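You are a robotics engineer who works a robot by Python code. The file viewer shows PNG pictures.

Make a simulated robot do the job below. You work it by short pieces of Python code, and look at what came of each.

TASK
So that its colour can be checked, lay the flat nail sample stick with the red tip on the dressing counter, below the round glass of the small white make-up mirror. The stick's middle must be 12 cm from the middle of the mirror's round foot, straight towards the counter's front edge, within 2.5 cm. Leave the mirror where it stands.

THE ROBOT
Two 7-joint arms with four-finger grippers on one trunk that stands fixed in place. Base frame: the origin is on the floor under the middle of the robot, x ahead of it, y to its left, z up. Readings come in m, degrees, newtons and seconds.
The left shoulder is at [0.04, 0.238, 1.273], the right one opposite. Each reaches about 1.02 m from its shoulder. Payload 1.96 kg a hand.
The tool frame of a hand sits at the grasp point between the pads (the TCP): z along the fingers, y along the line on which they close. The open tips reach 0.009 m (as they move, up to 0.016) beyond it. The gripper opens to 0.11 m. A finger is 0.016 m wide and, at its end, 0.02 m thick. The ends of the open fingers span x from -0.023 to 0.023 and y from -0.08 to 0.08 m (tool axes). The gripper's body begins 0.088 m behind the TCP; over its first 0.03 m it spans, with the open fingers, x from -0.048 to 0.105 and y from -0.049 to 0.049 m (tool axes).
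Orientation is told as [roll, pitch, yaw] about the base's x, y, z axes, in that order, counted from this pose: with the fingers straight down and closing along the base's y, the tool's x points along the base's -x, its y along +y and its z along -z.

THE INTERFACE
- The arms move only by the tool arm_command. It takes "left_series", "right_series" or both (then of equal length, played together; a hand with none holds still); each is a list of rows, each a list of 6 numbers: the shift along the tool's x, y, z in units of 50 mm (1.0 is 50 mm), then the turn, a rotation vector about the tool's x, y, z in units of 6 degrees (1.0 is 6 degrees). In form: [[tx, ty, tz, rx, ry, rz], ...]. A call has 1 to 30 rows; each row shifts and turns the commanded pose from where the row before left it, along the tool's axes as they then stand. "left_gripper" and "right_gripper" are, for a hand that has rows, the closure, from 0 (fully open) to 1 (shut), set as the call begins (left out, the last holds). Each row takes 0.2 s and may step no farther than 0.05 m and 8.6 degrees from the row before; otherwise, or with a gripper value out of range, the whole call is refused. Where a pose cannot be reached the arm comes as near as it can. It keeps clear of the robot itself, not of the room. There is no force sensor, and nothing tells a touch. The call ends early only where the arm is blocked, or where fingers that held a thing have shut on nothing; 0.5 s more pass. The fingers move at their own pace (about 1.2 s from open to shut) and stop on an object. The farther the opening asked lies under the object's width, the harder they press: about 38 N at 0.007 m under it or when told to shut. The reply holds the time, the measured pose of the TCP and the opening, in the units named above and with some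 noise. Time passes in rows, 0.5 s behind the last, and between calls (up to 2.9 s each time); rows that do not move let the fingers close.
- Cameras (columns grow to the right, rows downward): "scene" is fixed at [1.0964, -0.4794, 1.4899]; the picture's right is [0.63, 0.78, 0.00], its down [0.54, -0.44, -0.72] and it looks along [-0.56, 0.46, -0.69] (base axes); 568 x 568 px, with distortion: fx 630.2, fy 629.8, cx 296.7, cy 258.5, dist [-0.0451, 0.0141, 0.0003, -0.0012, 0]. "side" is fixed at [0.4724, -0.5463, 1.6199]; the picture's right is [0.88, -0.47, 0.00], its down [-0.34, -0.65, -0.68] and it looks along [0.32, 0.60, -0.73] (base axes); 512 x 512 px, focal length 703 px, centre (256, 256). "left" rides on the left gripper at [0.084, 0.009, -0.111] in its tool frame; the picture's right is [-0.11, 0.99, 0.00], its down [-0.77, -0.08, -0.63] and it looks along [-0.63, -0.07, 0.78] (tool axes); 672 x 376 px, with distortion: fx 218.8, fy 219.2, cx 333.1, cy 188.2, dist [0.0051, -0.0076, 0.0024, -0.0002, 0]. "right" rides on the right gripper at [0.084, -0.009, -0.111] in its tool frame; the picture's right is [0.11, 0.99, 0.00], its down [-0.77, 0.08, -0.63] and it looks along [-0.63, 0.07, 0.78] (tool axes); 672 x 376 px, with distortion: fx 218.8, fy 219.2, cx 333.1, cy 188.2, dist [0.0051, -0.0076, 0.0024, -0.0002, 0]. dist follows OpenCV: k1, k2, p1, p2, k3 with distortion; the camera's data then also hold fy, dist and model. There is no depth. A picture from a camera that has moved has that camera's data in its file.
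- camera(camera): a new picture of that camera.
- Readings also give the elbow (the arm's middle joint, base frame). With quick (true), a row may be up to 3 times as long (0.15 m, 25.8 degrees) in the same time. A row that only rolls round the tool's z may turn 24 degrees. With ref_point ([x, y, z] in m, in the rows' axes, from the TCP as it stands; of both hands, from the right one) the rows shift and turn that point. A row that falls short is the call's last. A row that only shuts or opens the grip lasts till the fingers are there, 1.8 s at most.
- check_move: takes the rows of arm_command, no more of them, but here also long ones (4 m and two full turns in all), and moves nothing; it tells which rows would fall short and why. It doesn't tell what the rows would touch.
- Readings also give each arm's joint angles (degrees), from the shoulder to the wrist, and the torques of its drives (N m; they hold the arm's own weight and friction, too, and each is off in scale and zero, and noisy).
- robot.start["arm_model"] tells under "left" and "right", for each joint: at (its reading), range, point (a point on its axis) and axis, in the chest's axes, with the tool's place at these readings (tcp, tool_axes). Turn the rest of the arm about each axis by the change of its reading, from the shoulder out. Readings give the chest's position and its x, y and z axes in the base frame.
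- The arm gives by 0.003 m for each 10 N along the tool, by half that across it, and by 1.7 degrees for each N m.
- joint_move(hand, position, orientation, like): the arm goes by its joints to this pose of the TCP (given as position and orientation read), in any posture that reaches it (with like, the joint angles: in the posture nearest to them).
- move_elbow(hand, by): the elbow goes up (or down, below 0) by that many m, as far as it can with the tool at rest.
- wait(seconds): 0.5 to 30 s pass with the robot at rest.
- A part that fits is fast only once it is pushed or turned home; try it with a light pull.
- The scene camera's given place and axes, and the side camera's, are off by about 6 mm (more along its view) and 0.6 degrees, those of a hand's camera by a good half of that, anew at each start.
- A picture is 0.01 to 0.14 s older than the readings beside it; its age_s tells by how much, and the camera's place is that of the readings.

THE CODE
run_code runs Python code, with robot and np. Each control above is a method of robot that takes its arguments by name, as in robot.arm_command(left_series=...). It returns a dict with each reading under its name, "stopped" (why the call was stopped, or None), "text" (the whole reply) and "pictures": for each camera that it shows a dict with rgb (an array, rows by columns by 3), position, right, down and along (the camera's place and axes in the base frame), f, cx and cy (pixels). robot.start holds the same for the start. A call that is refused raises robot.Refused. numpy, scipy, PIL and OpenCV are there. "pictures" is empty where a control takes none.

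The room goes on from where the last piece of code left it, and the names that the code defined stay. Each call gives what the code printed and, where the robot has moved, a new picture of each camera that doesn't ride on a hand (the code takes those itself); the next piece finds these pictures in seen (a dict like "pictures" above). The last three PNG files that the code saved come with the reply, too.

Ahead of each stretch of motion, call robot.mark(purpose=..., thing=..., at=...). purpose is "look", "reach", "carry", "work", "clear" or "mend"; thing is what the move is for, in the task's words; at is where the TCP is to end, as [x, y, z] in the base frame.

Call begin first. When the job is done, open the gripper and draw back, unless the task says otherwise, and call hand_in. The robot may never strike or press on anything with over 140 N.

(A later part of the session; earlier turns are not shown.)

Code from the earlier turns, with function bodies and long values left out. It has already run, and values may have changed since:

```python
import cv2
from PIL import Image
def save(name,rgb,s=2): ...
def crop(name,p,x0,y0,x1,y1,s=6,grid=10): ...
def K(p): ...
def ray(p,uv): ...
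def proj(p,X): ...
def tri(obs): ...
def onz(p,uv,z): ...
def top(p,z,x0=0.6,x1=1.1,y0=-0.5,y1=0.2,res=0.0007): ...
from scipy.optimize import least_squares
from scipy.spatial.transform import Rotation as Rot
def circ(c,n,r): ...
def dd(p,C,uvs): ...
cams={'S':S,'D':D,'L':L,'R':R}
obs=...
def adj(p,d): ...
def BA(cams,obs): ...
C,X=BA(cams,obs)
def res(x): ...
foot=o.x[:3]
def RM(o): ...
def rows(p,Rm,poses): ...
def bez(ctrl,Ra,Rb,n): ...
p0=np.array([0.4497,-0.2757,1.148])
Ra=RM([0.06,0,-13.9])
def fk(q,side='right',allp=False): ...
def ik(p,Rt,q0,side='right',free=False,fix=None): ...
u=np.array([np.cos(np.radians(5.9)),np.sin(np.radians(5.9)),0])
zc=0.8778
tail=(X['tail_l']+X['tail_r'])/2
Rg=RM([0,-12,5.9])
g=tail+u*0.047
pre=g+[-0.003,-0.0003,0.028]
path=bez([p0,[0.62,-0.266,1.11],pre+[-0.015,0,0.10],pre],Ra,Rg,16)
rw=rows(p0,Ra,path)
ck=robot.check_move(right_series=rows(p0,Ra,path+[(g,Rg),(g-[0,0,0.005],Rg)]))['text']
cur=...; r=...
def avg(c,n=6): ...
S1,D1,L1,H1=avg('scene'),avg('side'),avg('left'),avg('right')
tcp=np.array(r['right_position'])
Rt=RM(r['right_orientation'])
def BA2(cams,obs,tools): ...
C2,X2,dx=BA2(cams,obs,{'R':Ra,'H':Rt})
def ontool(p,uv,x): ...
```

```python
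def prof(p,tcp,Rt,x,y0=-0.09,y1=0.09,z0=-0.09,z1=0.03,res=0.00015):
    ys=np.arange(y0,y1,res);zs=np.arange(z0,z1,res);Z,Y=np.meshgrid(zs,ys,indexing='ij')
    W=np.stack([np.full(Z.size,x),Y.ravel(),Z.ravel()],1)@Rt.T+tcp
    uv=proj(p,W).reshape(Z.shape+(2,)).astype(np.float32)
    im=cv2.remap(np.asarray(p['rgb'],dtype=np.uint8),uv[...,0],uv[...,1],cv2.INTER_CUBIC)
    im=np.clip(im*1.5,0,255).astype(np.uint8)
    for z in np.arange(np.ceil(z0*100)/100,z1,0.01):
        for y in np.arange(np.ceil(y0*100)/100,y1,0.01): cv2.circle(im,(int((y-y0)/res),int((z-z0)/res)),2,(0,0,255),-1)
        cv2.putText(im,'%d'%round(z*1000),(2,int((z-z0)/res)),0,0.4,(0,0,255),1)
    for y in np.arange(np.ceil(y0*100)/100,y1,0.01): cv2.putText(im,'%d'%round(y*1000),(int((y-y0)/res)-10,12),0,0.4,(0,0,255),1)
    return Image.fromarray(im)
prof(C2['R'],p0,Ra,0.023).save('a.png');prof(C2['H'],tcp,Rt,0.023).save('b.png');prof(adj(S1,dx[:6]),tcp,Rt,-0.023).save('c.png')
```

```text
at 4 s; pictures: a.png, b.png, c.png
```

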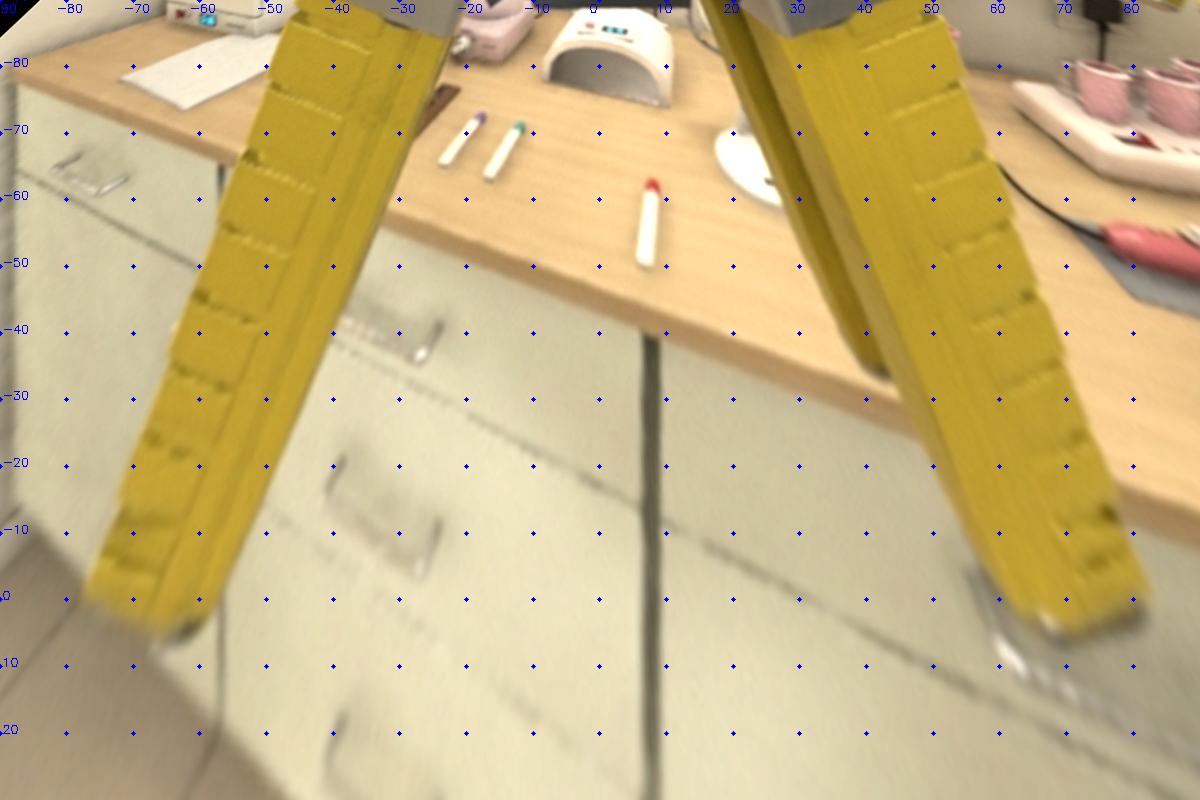

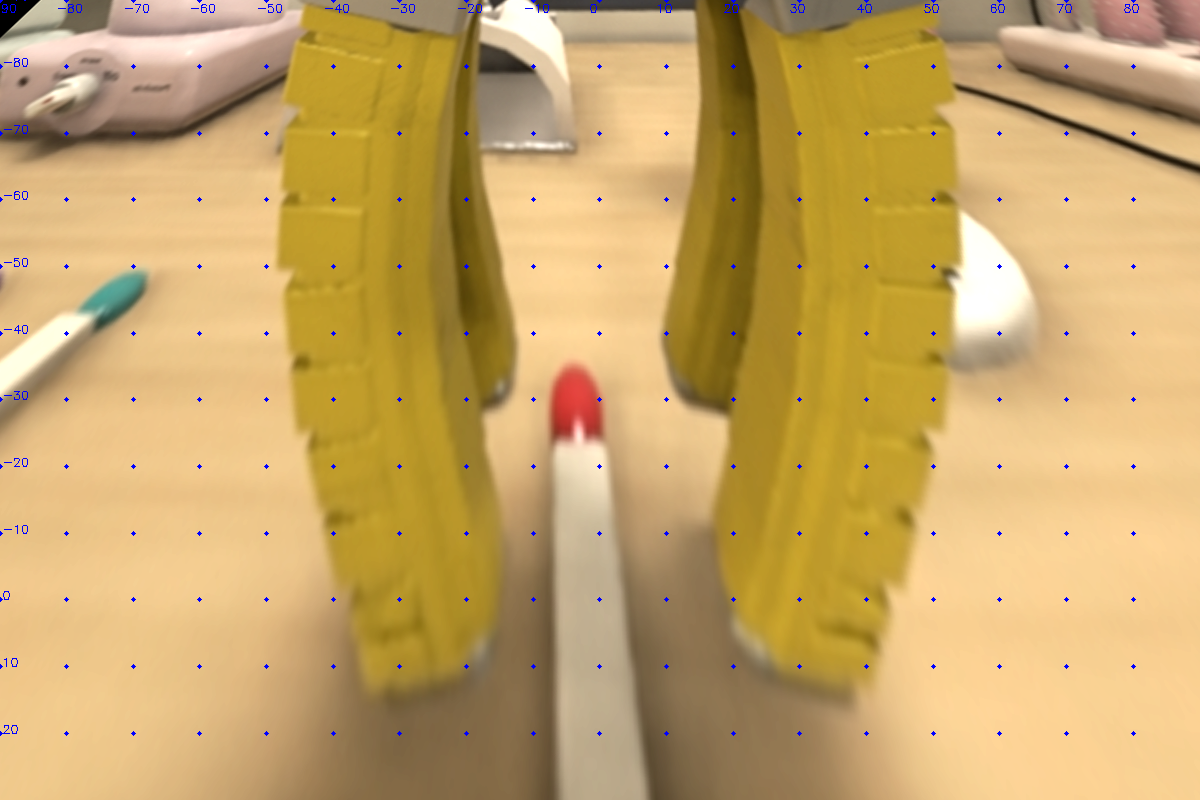

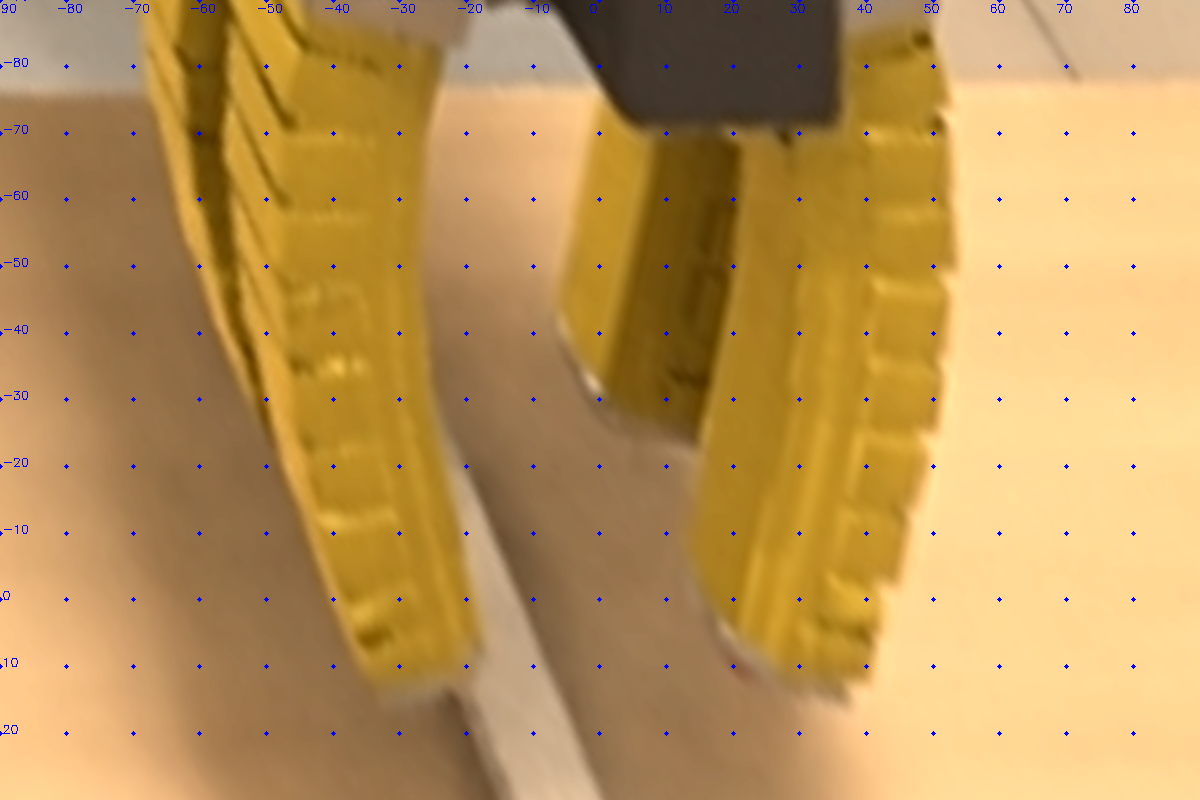

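```python
for k,uv in [('tail_l',(352.5,75.8)),('tail_r',(332,73.3))]:
    print([(h,np.round(proj(C2['H'],X2[k]-[0,0,h])[0]-uv,1)) for h in (0.005,0.006,0.007,0.008)])
# top handle near the goal
print('handle',tri([(C2['D'],(172,332)),(C2['L'],(283,34)),(C2['R'],(489,138))]),tri([(C2['D'],(218,391)),(C2['L'],(229,67)),(C2['R'],(434,149))]))
e1=onz(C2['H'],(300,19),0.8785);e2=onz(C2['H'],(600,60),0.8785);print('edge',e1,e2)
tail=(X2['tail_l']+X2['tail_r'])/2;head=(X2['head_l']+X2['head_r'])/2
yaw=np.degrees(np.arctan2(*(head-tail)[[1,0]]));print(yaw,tail,head)
u=np.array([np.cos(np.radians(6)),np.sin(np.radians(6)),0]);w=np.array([-u[1],u[0],0])
print('tail from edge',(tail-e1)@u)
zc=0.8785;corner=np.array([0.023,0,0.016])
Rl=RM([0,-80,6])
cg=tail+u*0.050-w*0.0022;cg[2]=zc+0.0005      # lowest finger corner at the grasp
c0=cur+Rg@corner;c1=cg+[0,0,0.008]-u*0.004
def turnpath(c0,c1,Ra_,Rb_,n):
    rv=Rot.from_matrix(Ra_.T@Rb_).as_rotvec();out=[]
    for k in range(1,n+1):
        t=k/n;e=t*t*(3-2*t);Q=Ra_@Rot.from_rotvec(rv*e).as_matrix();out.append((c0+(c1-c0)*e-Q@corner,Q))
    return out
path=turnpath(c0,c1,Rg,Rl,13);g2=cg-Rl@corner;print(c0,c1,g2)
q=np.array(r['right_joint angles'])
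for p_,Q in path:
    q,e=ik(p_,Q,q);ps=fk(q,allp=True)[2]
    hs=[p_+Q@np.array(v) for v in ([0.105,0,-0.088],[0.045,0,-0.088])]
    print(np.round(q),ps[3],[(round((h-e1)@u,3),round(h[2],3)) for h in hs])
ext=path+[(np.array(q),Rl) for q in (g2,g2+[0,0,0.03],g2+[-0.018,0.13,0.03],g2+[-0.018,0.13,0],g2+[-0.1,0.12,0.1])]
print(robot.check_move(right_series=rows(cur,Rg,ext))['text'])
```

```text
[(0.005, array([1.2, 2.5])), (0.006, array([1.1, 1.8])), (0.007, array([1. , 1.1])), (0.008, array([1. , 0.3]))]
[(0.005, array([-0.6,  2.5])), (0.006, array([-0.5,  1.7])), (0.007, array([-0.5,  1. ])), (0.008, array([-0.4,  0.3]))]
handle (array([0.6611, 0.0813, 0.7663]), [array([ 0.5, -1.1]), array([-0.3,  0.1]), array([-0.2, -0.6])]) (array([ 0.6744, -0.0474,  0.7678]), [array([-0.5,  0.2]), array([0.1, 1. ]), array([ 0.3, -0.4])])
edge [ 0.721  -0.2907  0.8785] [ 0.7017 -0.1164  0.8785]
6.141959577639568 [ 0.745  -0.2617  0.8846] [ 0.8242 -0.2532  0.8846]
tail from edge 0.02694637042610605
[ 0.7684 -0.2591  0.9063] [ 0.791  -0.2591  0.887 ] [ 0.7833 -0.2599  0.9044]
[  84.   29. -100.   63. -117.   77. -171.] [ 0.4409 -0.423   1.2282] [(np.float64(-0.053), np.float64(0.989)), (np.float64(0.006), np.float64(1.002))]
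[  84.   31.  -99.   66. -120.   74. -167.] [ 0.4349 -0.4351  1.2258] [(np.float64(-0.056), np.float64(0.982)), (np.float64(0.002), np.float64(0.999))]
[  83.   33.  -99.   72. -124.   70. -161.] [ 0.4257 -0.4514  1.221 ] [(np.float64(-0.061), np.float64(0.971)), (np.float64(-0.005), np.float64(0.993))]
[  82.   35.  -99.   77. -130.   64. -152.] [ 0.4154 -0.4684  1.2179] [(np.float64(-0.065), np.float64(0.957)), (np.float64(-0.012), np.float64(0.984))]
[  83.   38. -104.   82. -137.   56. -140.] [ 0.407  -0.4825  1.2226] [(np.float64(-0.069), np.float64(0.939)), (np.float64(-0.019), np.float64(0.973))]
[  86.   39. -111.   87. -149.   48. -122.] [ 0.4033 -0.4902  1.2348] [(np.float64(-0.07), np.float64(0.92)), (np.float64(-0.026), np.float64(0.96))]
[  80.   41. -105.   90. -164.   49. -115.] [ 0.3876 -0.505   1.2029] [(np.float64(-0.069), np.float64(0.9)), (np.float64(-0.031), np.float64(0.946))]
[  62.   43.  -78.   88. -164.   49. -135.] [ 0.3488 -0.5173  1.119 ] [(np.float64(-0.066), np.float64(0.88)), (np.float64(-0.034), np.float64(0.931))]
[  34.   32.  -31.   88. -164.   46. -172.] [ 0.2766 -0.4559  0.9672] [(np.float64(-0.061), np.float64(0.862)), (np.float64(-0.036), np.float64(0.916))]
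[  29.   29.  -27.   87. -164.   36. -172.] [ 0.2579 -0.4427  0.9449] [(np.float64(-0.055), np.float64(0.846)), (np.float64(-0.036), np.float64(0.903))]
[  26.   27.  -24.   86. -164.   28. -172.] [ 0.245  -0.4288  0.9287] [(np.float64(-0.05), np.float64(0.835)), (np.float64(-0.035), np.float64(0.893))]
[  25.   26.  -22.   85. -164.   23. -172.] [ 0.2378 -0.4183  0.9189] [(np.float64(-0.045), np.float64(0.827)), (np.float64(-0.034), np.float64(0.886))]
[  24.   25.  -22.   84. -164.   21. -172.] [ 0.2354 -0.4142  0.9156] [(np.float64(-0.044), np.float64(0.824)), (np.float64(-0.033), np.float64(0.883))]
right hand would fall short: row 8, 9, 10, 11, 12, 13, 14, 15, 16, 17, 18 (row 8: joint 5 at its end (1 is at the shoulder); short by 0.003 m and 8.0 degrees; another posture of the arm reaches the last pose)
at 4 s; pictures: scene, side
```

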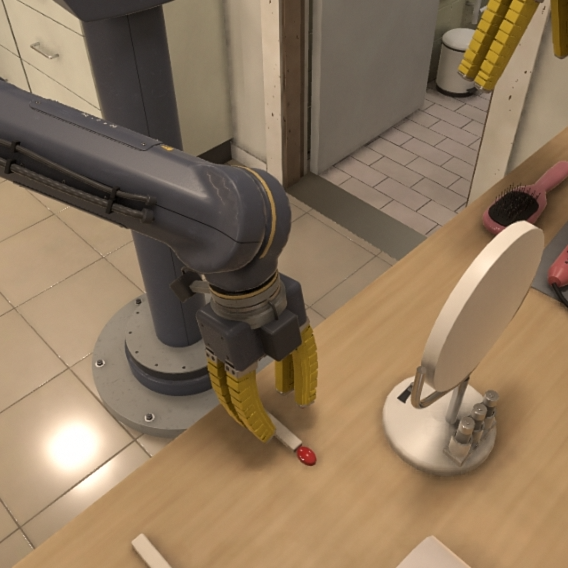

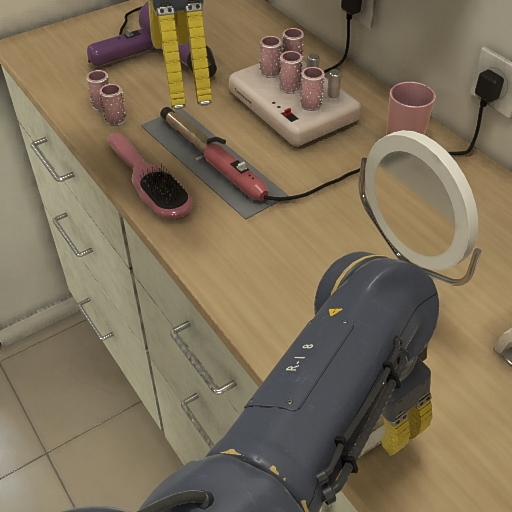

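```python
from scipy.ndimage import map_coordinates
def vprof(p,A,B,hs):
    out=[]
    gimg=np.asarray(p['rgb'],float)
    for h in hs:
        W=np.array([A+(B-A)*t-[0,0,h] for t in np.linspace(.25,.75,15)]);uv=proj(p,W)
        out.append([map_coordinates(gimg[...,c],[uv[:,1],uv[:,0]],order=1).mean() for c in (0,2)])
    return np.array(out)
hs=np.arange(-0.004,0.0151,0.001)
print((hs*1000).round().astype(int))
print('H tail',vprof(C2['H'],X2['tail_l'],X2['tail_r'],hs).T.round().astype(int))
print('L side',vprof(C2['L'],X2['tail_l'],X2['head_l'],hs).T.round().astype(int))
print('S side',vprof(C2['S'],X2['tail_r'],X2['head_r'],hs).T.round().astype(int))
print('D side',vprof(C2['D'],X2['tail_r'],X2['head_r'],hs).T.round().astype(int))
def ikf(p,Rt,q0,j3):
    def f(q):
        T,Rq=fk(q);return np.r_[(T-p)*100,Rot.from_matrix(Rt.T@Rq).as_rotvec()*30,(q-q0)*1e-4,q[2]-j3]
    o=least_squares(f,q0,max_nfev=80);return o.x,np.linalg.norm(o.fun[:6])
for pitch in [-45,-55,-65,-80]:
    Q=RM([0,pitch,6]);q=np.array([86,39,-130,87,-150,48,-110.])
    for j3 in [-140,-120,-100,-80,-60,-40,-20,0]:
        q,e=ikf(cg-Q@corner,Q,q,j3);print(pitch,q.round(),round(e,2),fk(q,allp=True)[2][3])
```

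```text
[-4 -3 -2 -1  0  1  2  3  4  5  6  7  8  9 10 11 12 13 14 15]
H tail [[124 126 129 133 136 136 131 123 115 110 106 100  90  78  69  66  67  69  72  75]
 [ 91  93  96  99 102 101  97  90  83  79  76  70  61  48  39  35  35  37  39  40]]
L side [[233 228 210 185 157 132 120 115 115 122 131 140 147 151 153 156 158 162 165 168]
 [168 165 149 126 101  77  66  60  59  64  70  76  80  81  81  81  82  84  86  88]]
S side [[223 214 200 181 162 146 136 132 131 132 133 134 136 138 140 142 144 147 149 152]
 [163 156 142 123 105  90  80  76  74  74  74  75  76  76  77  78  80  81  82  84]]
D side [[207 193 173 153 136 124 117 115 115 116 118 120 122 125 127 130 132 134 135 137]
 [170 156 136 116  99  86  78  75  74  74  75  76  77  78  79  81  82  83  84  85]]
-45 [  98.   28. -140.   83. -157.   32.  -85.] 0.0 [ 0.4389 -0.4306  1.3013]
-45 [  88.   35. -120.   83. -153.   41. -109.] 0.0 [ 0.4168 -0.4709  1.2439]
-45 [  77.   39. -100.   83. -155.   50. -127.] 0.0 [ 0.3954 -0.4889  1.1846]
-45 [  65.   39.  -80.   83. -159.   58. -142.] 0.0 [ 0.375  -0.4889  1.1251]
-45 [  54.   35.  -60.   83. -165.   66. -157.] 0.0 [ 0.3556 -0.4709  1.0651]
-45 [  45.   28.  -40.   83. -174.   75. -173.] 0.0 [ 0.3379 -0.4306  1.0062]
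-45 [  38.   18.  -20.   83. -184.   82. -192.] 0.0 [ 0.325  -0.3625  0.9564]
-45 [  35.    4.   -0.   83. -197.   88. -212.] 0.0 [ 0.3223 -0.2698  0.9322]
-55 [  95.   30. -140.   87. -184.   41.  -67.] 0.0 [ 0.4333 -0.4434  1.2842]
-55 [  85.   37. -120.   87. -178.   44.  -91.] 0.0 [ 0.4064 -0.4841  1.226 ]
-55 [  74.   41. -100.   87. -175.   48. -111.] 0.0 [ 0.3807 -0.502   1.1669]
-55 [  61.   41.  -80.   87. -174.   52. -128.] 0.0 [ 0.3563 -0.502   1.1077]
-55 [  50.   37.  -60.   87. -175.   57. -145.] 0.0 [ 0.3327 -0.4841  1.0477]
-55 [  40.   30.  -40.   87. -178.   63. -164.] 0.0 [ 0.3107 -0.4434  0.9875]
-55 [  33.   19.  -20.   87. -183.   69. -184.] 0.0 [ 0.2939 -0.3728  0.9349]
-55 [  30.    5.   -0.   87. -190.   74. -207.] 0.0 [ 0.2897 -0.2743  0.908 ]
-65 [  92.   31. -140.   89. -204.   53.  -59.] 0.0 [ 0.4298 -0.4499  1.2607]
-65 [  82.   38. -120.   89. -200.   50.  -78.] 0.0 [ 0.3984 -0.4905  1.2037]
-65 [  70.   42. -100.   89. -197.   49.  -95.] 0.0 [ 0.3684 -0.5083  1.1461]
-65 [  57.   42.  -80.   89. -193.   49. -113.] 0.0 [ 0.3399 -0.5083  1.0885]
-65 [  46.   38.  -60.   89. -189.   49. -131.] 0.0 [ 0.3122 -0.4906  1.0298]
-65 [  35.   31.  -40.   89. -186.   51. -152.] 0.0 [ 0.2858 -0.4499  0.9702]
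-65 [  28.   20.  -20.   89. -183.   54. -176.] 0.0 [ 0.2651 -0.3784  0.9172]
-65 [  25.    5.   -0.   89. -183.   59. -203.] 0.0 [ 0.2591 -0.2775  0.8891]
-80 [  85.   31. -140.   88. -227.   71.  -54.] 0.0 [ 0.4274 -0.4473  1.2171]
-80 [  75.   38. -120.   88. -228.   63.  -66.] 0.0 [ 0.3907 -0.4876  1.1647]
-80 [  64.   41. -100.   88. -227.   56.  -77.] 0.0 [ 0.3554 -0.5052  1.1112]
-80 [  52.   41.  -80.   88. -225.   48.  -89.] 0.0 [ 0.3214 -0.5052  1.0575]
-80 [  40.   38.  -60.   88. -220.   41. -104.] 0.0 [ 0.2882 -0.4876  1.0026]
-80 [  30.   31.  -40.   88. -209.   34. -125.] 0.0 [ 0.2565 -0.4474  0.947 ]
-80 [  23.   20.  -20.   88. -191.   30. -159.] 0.0 [ 0.2313 -0.3773  0.8975]
-80 [  20.    5.   -0.   88. -170.   33. -201.] 0.0 [ 0.2229 -0.279   0.8708]
at 4 s; pictures: none, as the robot has not moved
```

```python
cgx=tail+u*0.042;cgx[2]=zc
for nm,cc in [('grasp',cgx),('place',cgx+[-0.018,0.13,0])]:
  for pitch in [-55,-62,-70]:
    for yw in [6,16,26,36,46]:
        Q=RM([0,pitch,yw]);q=np.array([70,39,-90,87,-170,45,-115.]);out=[]
        for j3 in [-100,-80,-60,-40]:
            q,e=ikf(cc-Q@corner,Q,q,j3);out.append(tuple(int(v) for v in q[4:].round()))
        print(nm,pitch,yw,out)
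```

```text
grasp -55 6 [(-176, 49, -110), (-175, 53, -127), (-176, 58, -145), (-179, 64, -163)]
grasp -55 16 [(-168, 35, -117), (-163, 41, -137), (-161, 47, -156), (-163, 56, -174)]
grasp -55 26 [(-150, 22, -133), (-142, 30, -157), (-141, 40, -174), (-146, 51, -191)]
grasp -55 36 [(-102, 14, -182), (-109, 26, -192), (-118, 38, -201), (-128, 51, -212)]
grasp -55 46 [(-223, -21, -49), (-244, -31, -33), (-255, -42, -27), (-264, -56, -24)]
grasp -62 6 [(-191, 50, -100), (-188, 51, -117), (-185, 52, -135), (-184, 55, -155)]
grasp -62 16 [(-187, 34, -100), (-177, 36, -123), (-170, 39, -145), (-166, 46, -167)]
grasp -62 26 [(-179, 18, -105), (-156, 22, -141), (-145, 29, -167), (-143, 40, -188)]
grasp -62 36 [(-103, 3, -178), (-103, 15, -194), (-110, 27, -203), (-120, 40, -214)]
grasp -62 46 [(-195, -18, -80), (-228, -24, -53), (-246, -35, -40), (-257, -48, -34)]
grasp -70 6 [(-208, 52, -89), (-204, 49, -105), (-199, 47, -123), (-192, 46, -144)]
grasp -70 16 [(-209, 36, -83), (-198, 32, -104), (-185, 31, -129), (-172, 34, -157)]
grasp -70 26 [(-219, 19, -68), (-189, 15, -106), (-156, 18, -152), (-141, 27, -185)]
grasp -70 36 [(-285, 9, 0), (-232, -4, -56), (-263, -16, -29), (-270, -29, -28)]
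grasp -70 46 [(-159, -21, -114), (-198, -22, -85), (-226, -29, -62), (-244, -40, -50)]
place -55 6 [(-183, 65, -110), (-186, 69, -127), (-190, 73, -145), (-195, 75, -164)]
place -55 16 [(-177, 51, -113), (-177, 56, -132), (-178, 62, -151), (-182, 67, -171)]
place -55 26 [(-168, 38, -120), (-164, 44, -142), (-163, 52, -162), (-166, 61, -182)]
place -55 36 [(-150, 24, -136), (-144, 34, -161), (-144, 45, -179), (-150, 57, -197)]
place -55 46 [(-109, 16, -178), (-115, 29, -191), (-123, 43, -203), (-134, 57, -215)]
place -62 6 [(-195, 66, -104), (-197, 67, -121), (-198, 67, -138), (-200, 67, -158)]
place -62 16 [(-191, 51, -104), (-188, 53, -123), (-186, 55, -143), (-185, 58, -165)]
place -62 26 [(-186, 36, -106), (-176, 38, -130), (-169, 43, -154), (-167, 50, -177)]
place -62 36 [(-174, 20, -113), (-154, 25, -148), (-146, 34, -174), (-146, 46, -195)]
place -62 46 [(-115, 6, -169), (-110, 19, -192), (-116, 32, -205), (-126, 47, -217)]
place -70 6 [(-209, 69, -97), (-210, 65, -113), (-209, 61, -129), (-207, 57, -149)]
place -70 16 [(-208, 53, -94), (-203, 49, -112), (-197, 47, -132), (-190, 47, -156)]
place -70 26 [(-207, 36, -89), (-194, 33, -113), (-180, 33, -141), (-169, 38, -170)]
place -70 36 [(-212, 19, -78), (-178, 16, -123), (-150, 22, -166), (-141, 33, -195)]
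place -70 46 [(-639, 6, 352), (-624, -7, 333), (-631, -21, 336), (-635, -36, 334)]
at 4 s; pictures: none, as the robot has not moved
```

```python
crop('a.png',L1,175,145,265,225,11)
crop('b.png',L1,420,120,510,200,11)
crop('c.png',S1,445,25,525,100,12)
```

```text
at 4 s; pictures: a.png, b.png, c.png
```

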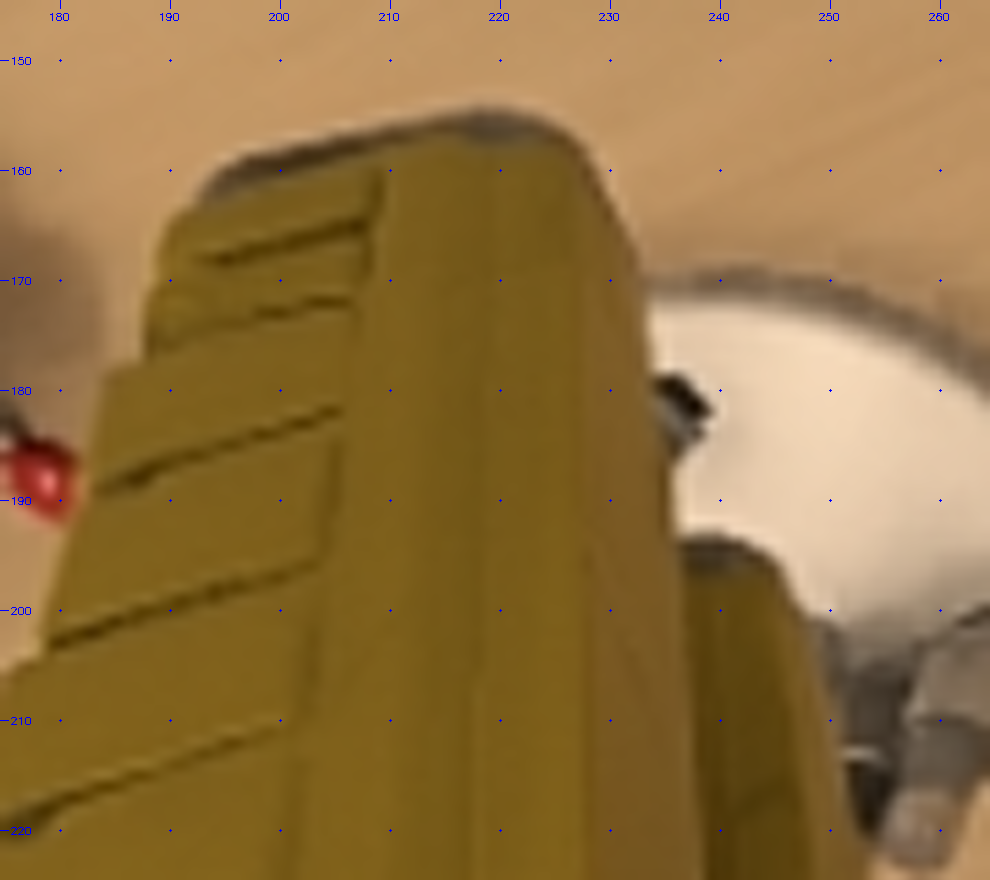

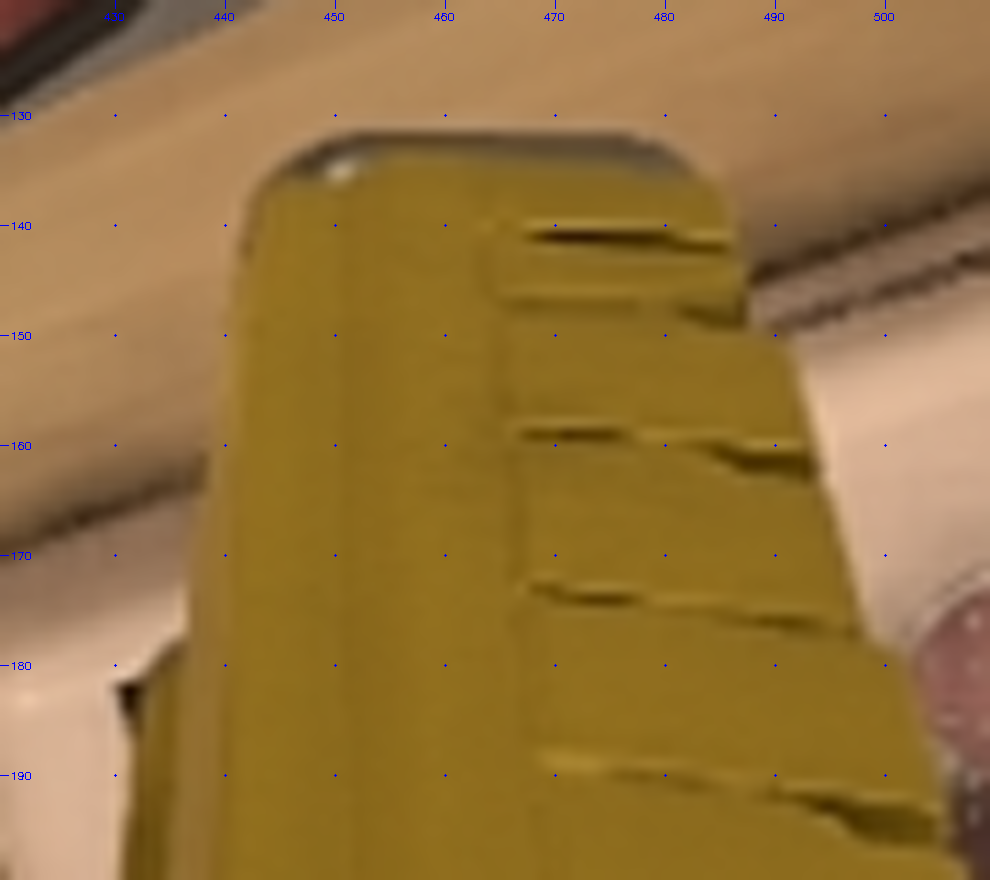

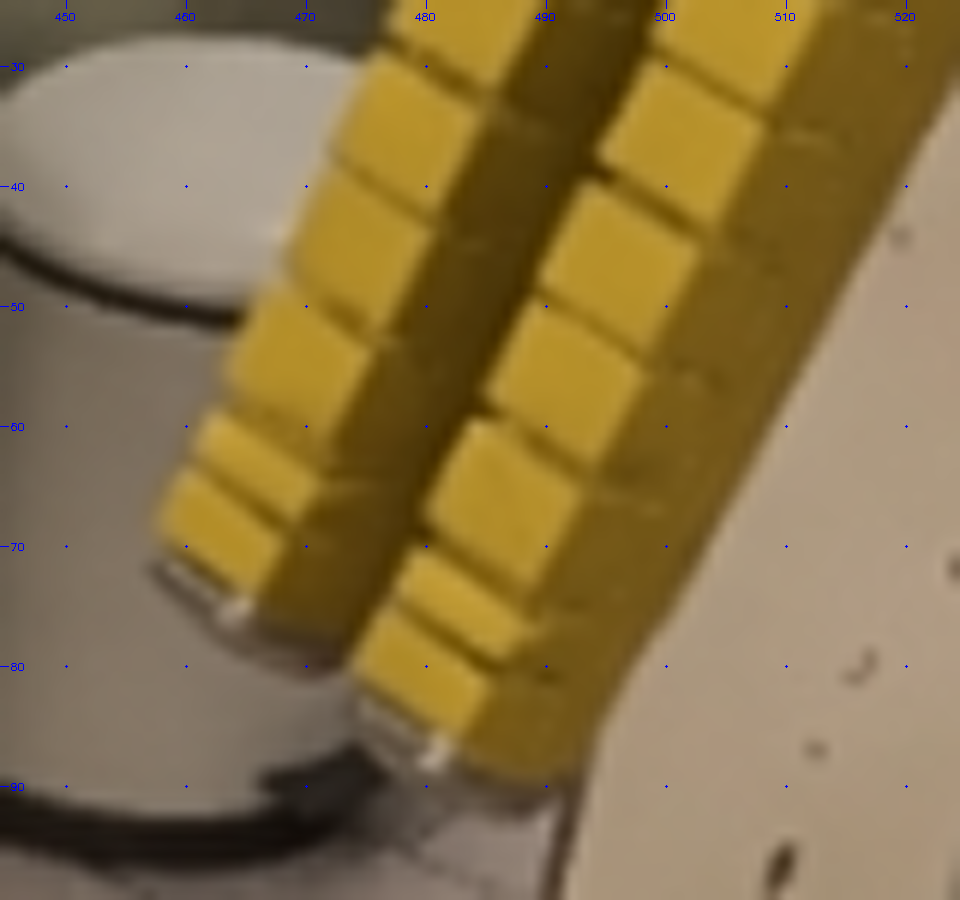

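```python
pinch=np.array([0.023,0,0.007]);sg=0.036
footc=foot+(X2['slot1']-X['slot1']);goal=footc-u*0.12;print(footc,goal)
def dirv(a): return np.array([np.cos(np.radians(a)),np.sin(np.radians(a)),0])
box=np.array([[x,y,z] for x in np.linspace(-0.048,0.105,40) for y in (-0.049,0.049) for z in (-0.088,-0.118)])
def clear(p_,Q):
    W=box@Q.T+p_;a=-(W-e1)@u;b=W[:,2]-zc
    return float(np.min(np.where((a>0)&(b>0),np.hypot(a,b),np.maximum(a,b))))
def plan(pitch,yw,dy):
    Q=RM([0,pitch,yw]);Q2=RM([0,pitch,yw+dy])
    pp=tail+u*sg-w*0.0022
    g_=pp-Q@pinch;g_[2]=zc-(Q@corner)[2]
    pl=goal-dirv(6+dy)*(0.0525-sg)-w*0.0022-Q2@pinch;pl[2]=g_[2]
    pa=turnpath(c0,g_+Q@corner+[0,0,0.009],Rg,Q,12)
    ca=bez([g_,g_+[0,0,0.05],pl+[0,0,0.05],pl],Q,Q2,10)
    return Q,Q2,g_,pl,pa,ca
for pitch in [-56,-60,-64,-68]:
    for yw in [22,26,30,34]:
        Q,Q2,g_,pl,pa,ca=plan(pitch,yw,11)
        allp=pa+[(g_,Q)]+ca
        print(pitch,yw,round(min(clear(*a) for a in allp),3),robot.check_move(right_series=rows(cur,Rg,allp))['text'][:230])
```

```text
[ 0.8983 -0.1132  0.8873] [ 0.779  -0.1258  0.8873]
-56 22 0.021 every row is in reach
-56 26 0.015 every row is in reach
-56 30 0.009 every row is in reach
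-56 34 0.002 every row is in reach
-60 22 0.017 every row is in reach
-60 26 0.011 every row is in reach
-60 30 0.005 every row is in reach
-60 34 -0.001 every row is in reach
-64 22 0.014 every row is in reach
-64 26 0.008 every row is in reach
-64 30 0.001 every row is in reach
-64 34 -0.003 every row is in reach
-68 22 0.011 every row is in reach
-68 26 0.005 every row is in reach
-68 30 -0.001 every row is in reach
-68 34 -0.006 every row is in reach
at 4 s; pictures: scene, side
```

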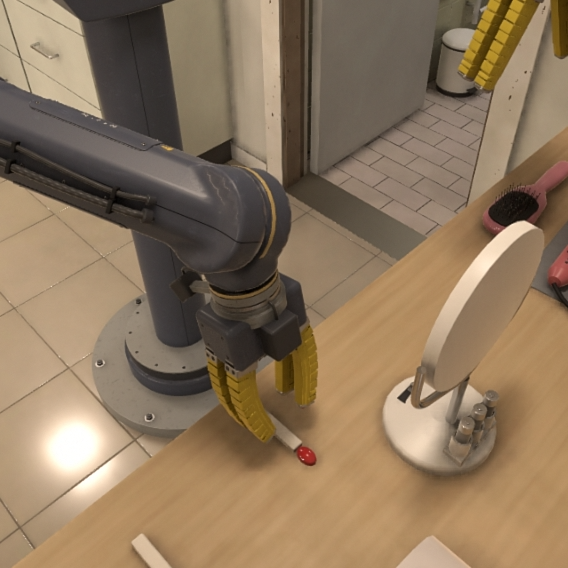

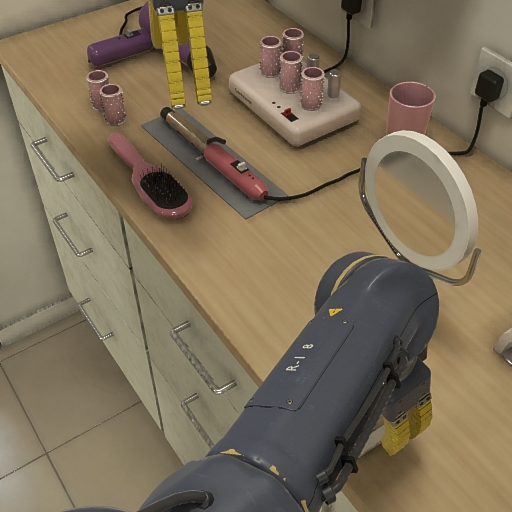

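```python
sg=0.034
Q,Q2,g_,pl,pa,ca=plan(-64,24,11)
pa=turnpath(c0,g_+Q@corner+[0,0,0.011],Rg,Q,12)
rw=rows(cur,Rg,pa);print(max(np.linalg.norm(x[3:])*6 for x in rw),g_,min(clear(*a) for a in pa+[(g_,Q)]))
ck=robot.check_move(right_series=rows(cur,Rg,pa+[(g_,Q)]+ca))['text'];print(ck)
if 'every row' in ck:
    robot.mark(purpose='reach',thing='nail sample stick with the red tip',at=[float(v) for v in g_])
    r=robot.arm_command(right_series=rw);print(r['stopped'],r['text']);cur=pa[-1][0].copy();print(cur)
    S2,D2,L2,H2=avg('scene'),avg('side'),avg('left'),avg('right')
    crop('a.png',S2,190,350,330,480,7);save('b.png',H2['rgb']);crop('c.png',D2,290,370,440,512,7)
```

```text
6.793047727382479 [ 0.7825 -0.2588  0.9062] 0.023838008719847283
every row is in reach
None t: 6.5
left_position: [0.7401, 0.1483, 1.1587]
left_orientation: [0.0, 0.0, -13.8]
left_opening: 0.11
left_joint angles: [94.1, 18.5, -78.4, 60.4, 133.7, -129.5, 74.7]
left_joint torques: [34.62, -2.46, 8.88, -2.27, 0.17, -0.17, 0.44]
left_elbow: [0.4696, 0.3453, 1.312]
right_position: [0.782, -0.2573, 0.9192]
right_orientation: [0.3, -63.8, 23.6]
right_opening: 0.0359
right_joint angles: [55.6, 45.7, -73.9, 86.9, -161.1, 25.3, -139.5]
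right_joint torques: [22.8, 5.76, 11.81, 3.84, -0.48, -1.0, 0.34]
right_elbow: [0.3179, -0.5327, 1.0937]
right joints allow a turn about the tool's z of: [360.0, -40.0]
chest position: [0.0001, -0.0003, 1.273]
chest axes: [[1.0, 0.0, 0.0], [0.0, 1.0, 0.0], [0.0, 0.0, 1.0]]
[ 0.7825 -0.2588  0.9172]
at 7 s; pictures: scene, side, a.png, b.png, c.png
```

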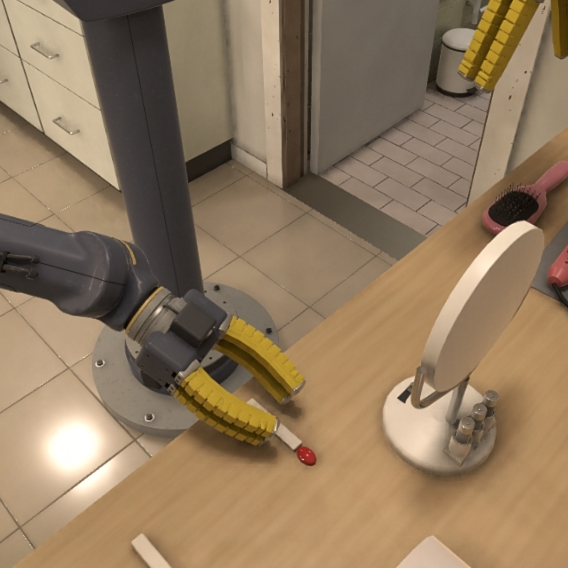

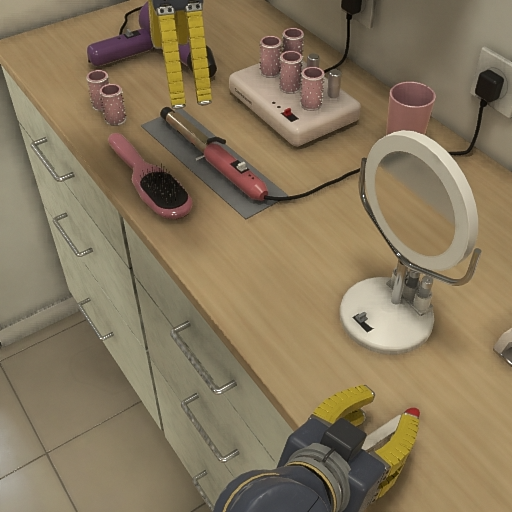

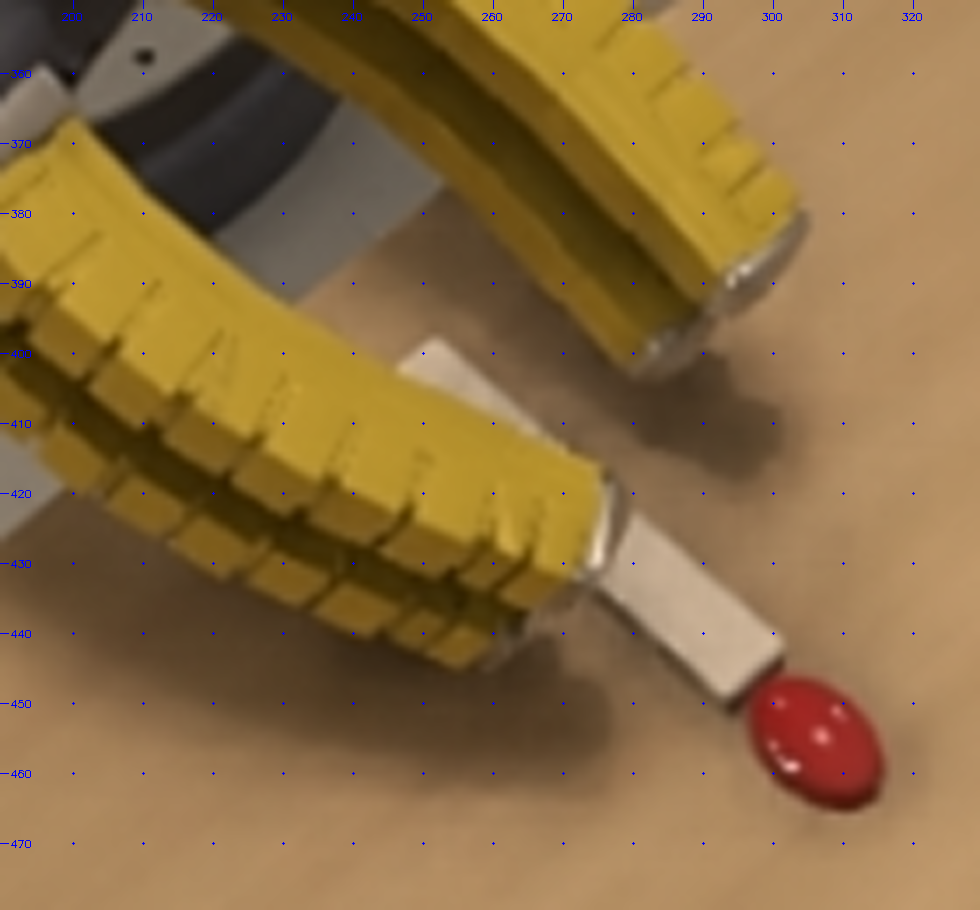

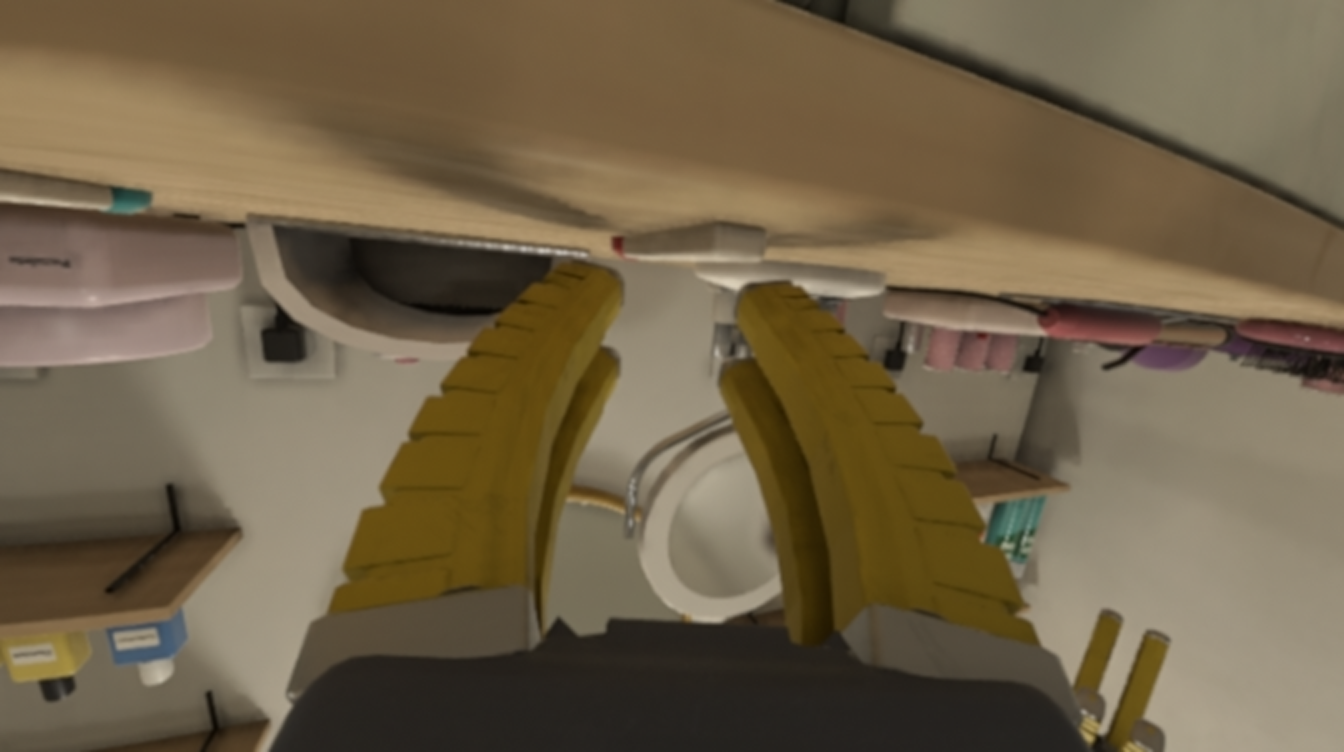

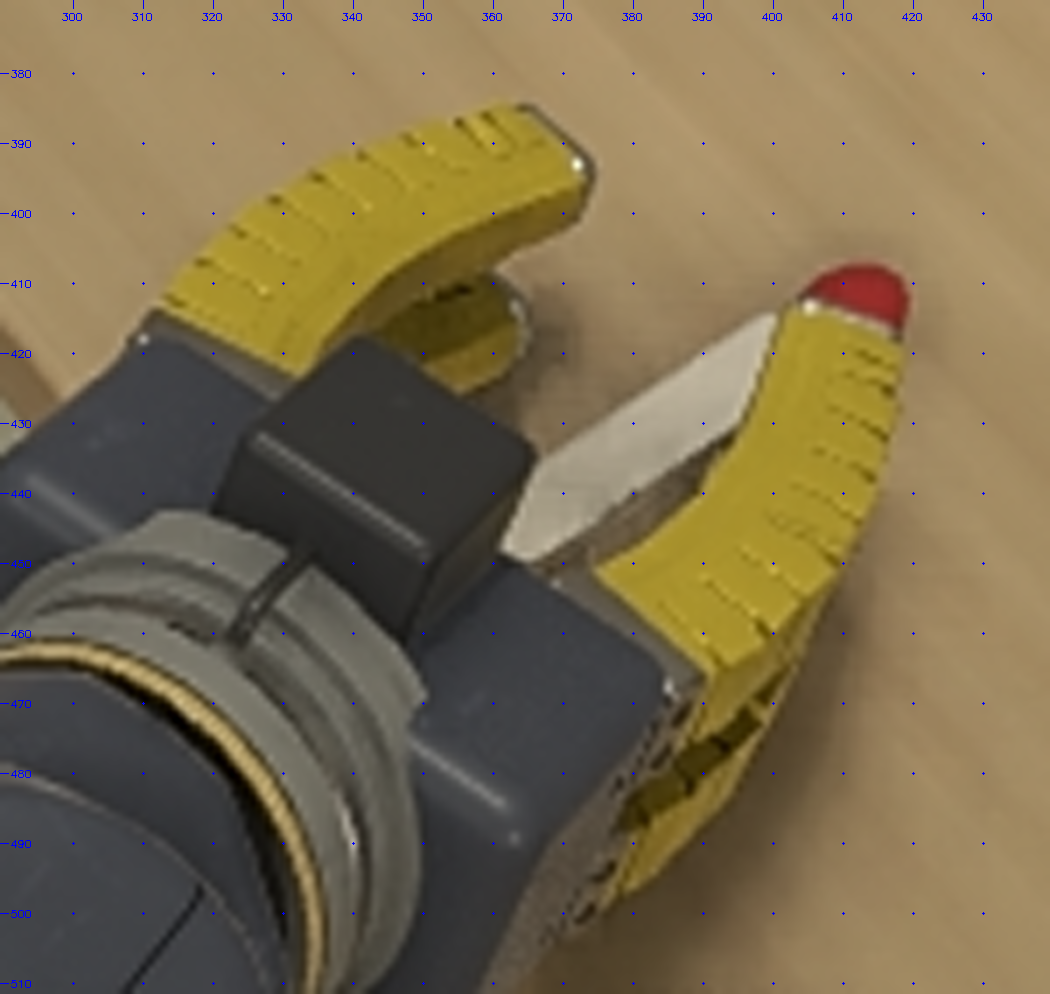

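```python
rr=robot.camera(camera='right');print(rr['text'][:900])
H2b=dict(H2);H2b['rgb']=np.clip(H2['rgb']*1.5,0,255).astype(np.uint8)
crop('a.png',H2b,270,90,410,160,9)
print(H2['position'])
```

```text
taken
[ 0.6604 -0.3215  0.8908]
at 7 s; pictures: a.png
```

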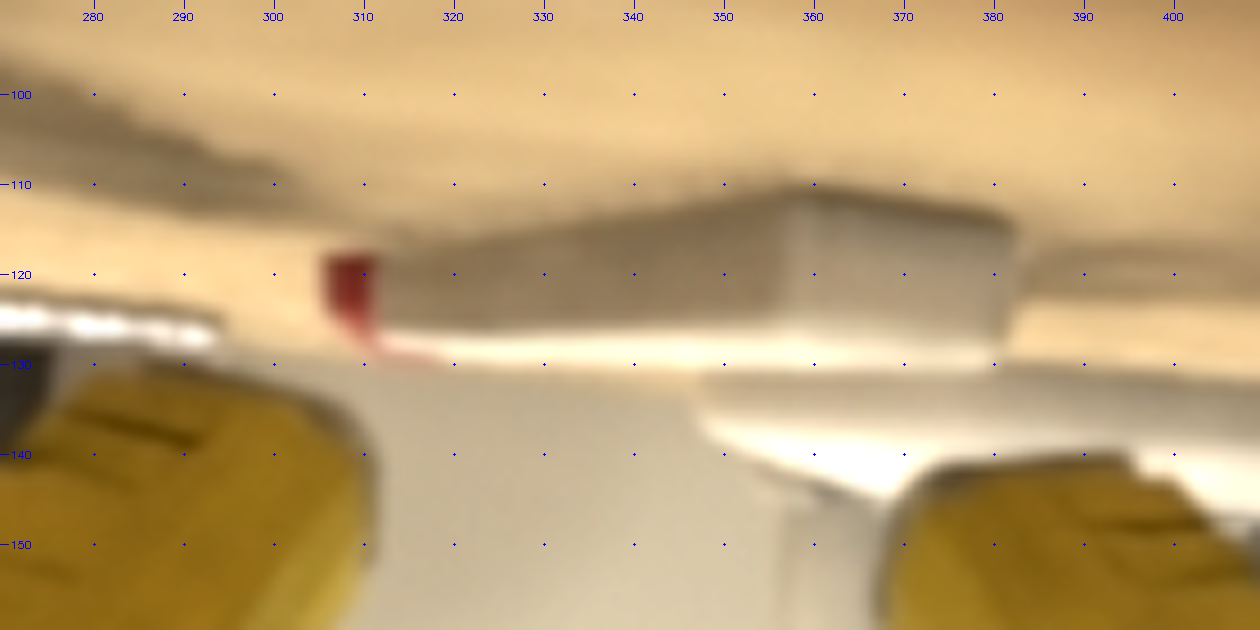

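```python
tcp=np.array(r['right_position']);Rt=RM(r['right_orientation'])
Hc=adj(H2,np.r_[Rt@dx[18:21],Rt@dx[21:24]])
def zat(p,uv,P_):
    o,v=ray(p,uv);t=np.dot(P_[:2]-o[:2],v[:2])/np.dot(v[:2],v[:2]);return o+v*t
for k,a,b in [('tail_r',(358,110.3),(356.5,125.7)),('tail_l',(383,114),(381,129.5)),('head_r',(311.5,117.3),(311,126))]:
    print(k,X2[k],zat(Hc,a,X2[k]),zat(Hc,b,X2[k]))
for uv,t_ in [((287,129),(0.022,-0.033,0.016)),((393,139.7),(0.022,0.034,0.016)),((308,135),(0.022,-0.019,0.011)),((370.5,143.5),(0.022,0.019,0.011))]:
    W=tcp+Rt@np.array(t_);print(W,zat(Hc,uv,W))
Sc,Dc=adj(S2,dx[:6]),adj(D2,dx[6:12])
a=tri([(Sc,(292,389.5)),(Dc,(372.5,395))]);b=tri([(Sc,(275.5,416.5)),(Dc,(402.5,413))]);print(a,b)
m=(a[0]+b[0])/2;print('upper tips mid in tool',Rt.T@(m-tcp))
print('pinch offset from stick axis',(m+Rt@np.array([0.046,0,0])-tail)@w,(tcp+Rt@pinch-tail)@w)
```

```text
tail_r [ 0.7458 -0.2687  0.8845] [ 0.7453 -0.2679  0.8805] [ 0.7452 -0.2678  0.8871]
tail_l [ 0.7443 -0.2547  0.8847] [ 0.7443 -0.2547  0.8804] [ 0.7442 -0.2547  0.8874]
head_r [ 0.8249 -0.2602  0.8846] [ 0.8247 -0.2596  0.8799] [ 0.8247 -0.2595  0.8864]
[ 0.7996 -0.2855  0.8923] [ 0.7994 -0.285   0.8908]
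[ 0.7725 -0.2243  0.8925] [ 0.7711 -0.2227  0.8911]
[ 0.7898 -0.2746  0.8946] [ 0.7897 -0.2743  0.8933]
[ 0.7744 -0.2398  0.8946] [ 0.7734 -0.2384  0.8948]
(array([ 0.7889, -0.2316,  0.9296]), [array([ 0.5, -0.5]), array([0.3, 0.6])]) (array([ 0.8047, -0.2665,  0.9306]), [array([ 0.1, -0.1]), array([0.1, 0.2])])
upper tips mid in tool [-0.0172  0.0016  0.0103]
pinch offset from stick axis 0.0010352358673708802 -0.0006097080263035426
at 7 s; pictures: none, as the robot has not moved
```

```python
gq=cur+np.array([0,0,-0.0106])-w*0.0008
pa=[(cur+(gq-cur)*e,Q) for e in (0.45,0.85,1)]
robot.mark(purpose='reach',thing='nail sample stick with the red tip',at=[float(v) for v in gq])
r=robot.arm_command(right_series=rows(cur,Q,pa));cur=gq.copy()
def show(r): print(r['stopped'],[ (k,r[k]) for k in r if k.startswith('right_')])
show(r);print(gq)
if not r['stopped'] and np.linalg.norm(np.array(r['right_position'])-gq)<0.002:
    r=robot.arm_command(right_series=[[0]*6],right_gripper=0.92);show(r)
S3,H3=avg('scene',3),avg('right',3)
H3b=dict(H3);H3b['rgb']=np.clip(H3['rgb']*1.5,0,255).astype(np.uint8)
crop('a.png',S3,190,350,330,480,7);crop('b.png',H3b,270,100,410,200,8)
```

```text
None [('right_position', [0.7825, -0.2593, 0.906]), ('right_orientation', [0.3, -63.8, 23.4]), ('right_opening', 0.0359), ('right_joint angles', [54.6, 45.2, -73.6, 85.8, -161.6, 24.2, -139.2]), ('right_joint torques', [22.84, 6.15, 11.77, 3.35, -0.51, -1.12, 0.36]), ('right_elbow', [0.3209, -0.5323, 1.0908])]
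[ 0.7826 -0.2596  0.9066]
None [('right_position', [0.7836, -0.2593, 0.9088]), ('right_orientation', [0.3, -63.8, 23.6]), ('right_opening', 0.0116), ('right_joint angles', [54.6, 45.2, -73.5, 85.8, -161.7, 24.3, -139.2]), ('right_joint torques', [21.73, 6.98, 9.52, 3.19, -0.18, -0.68, 0.25]), ('right_elbow', [0.3209, -0.5323, 1.0908])]
at 8 s; pictures: scene, side, a.png, b.png
```

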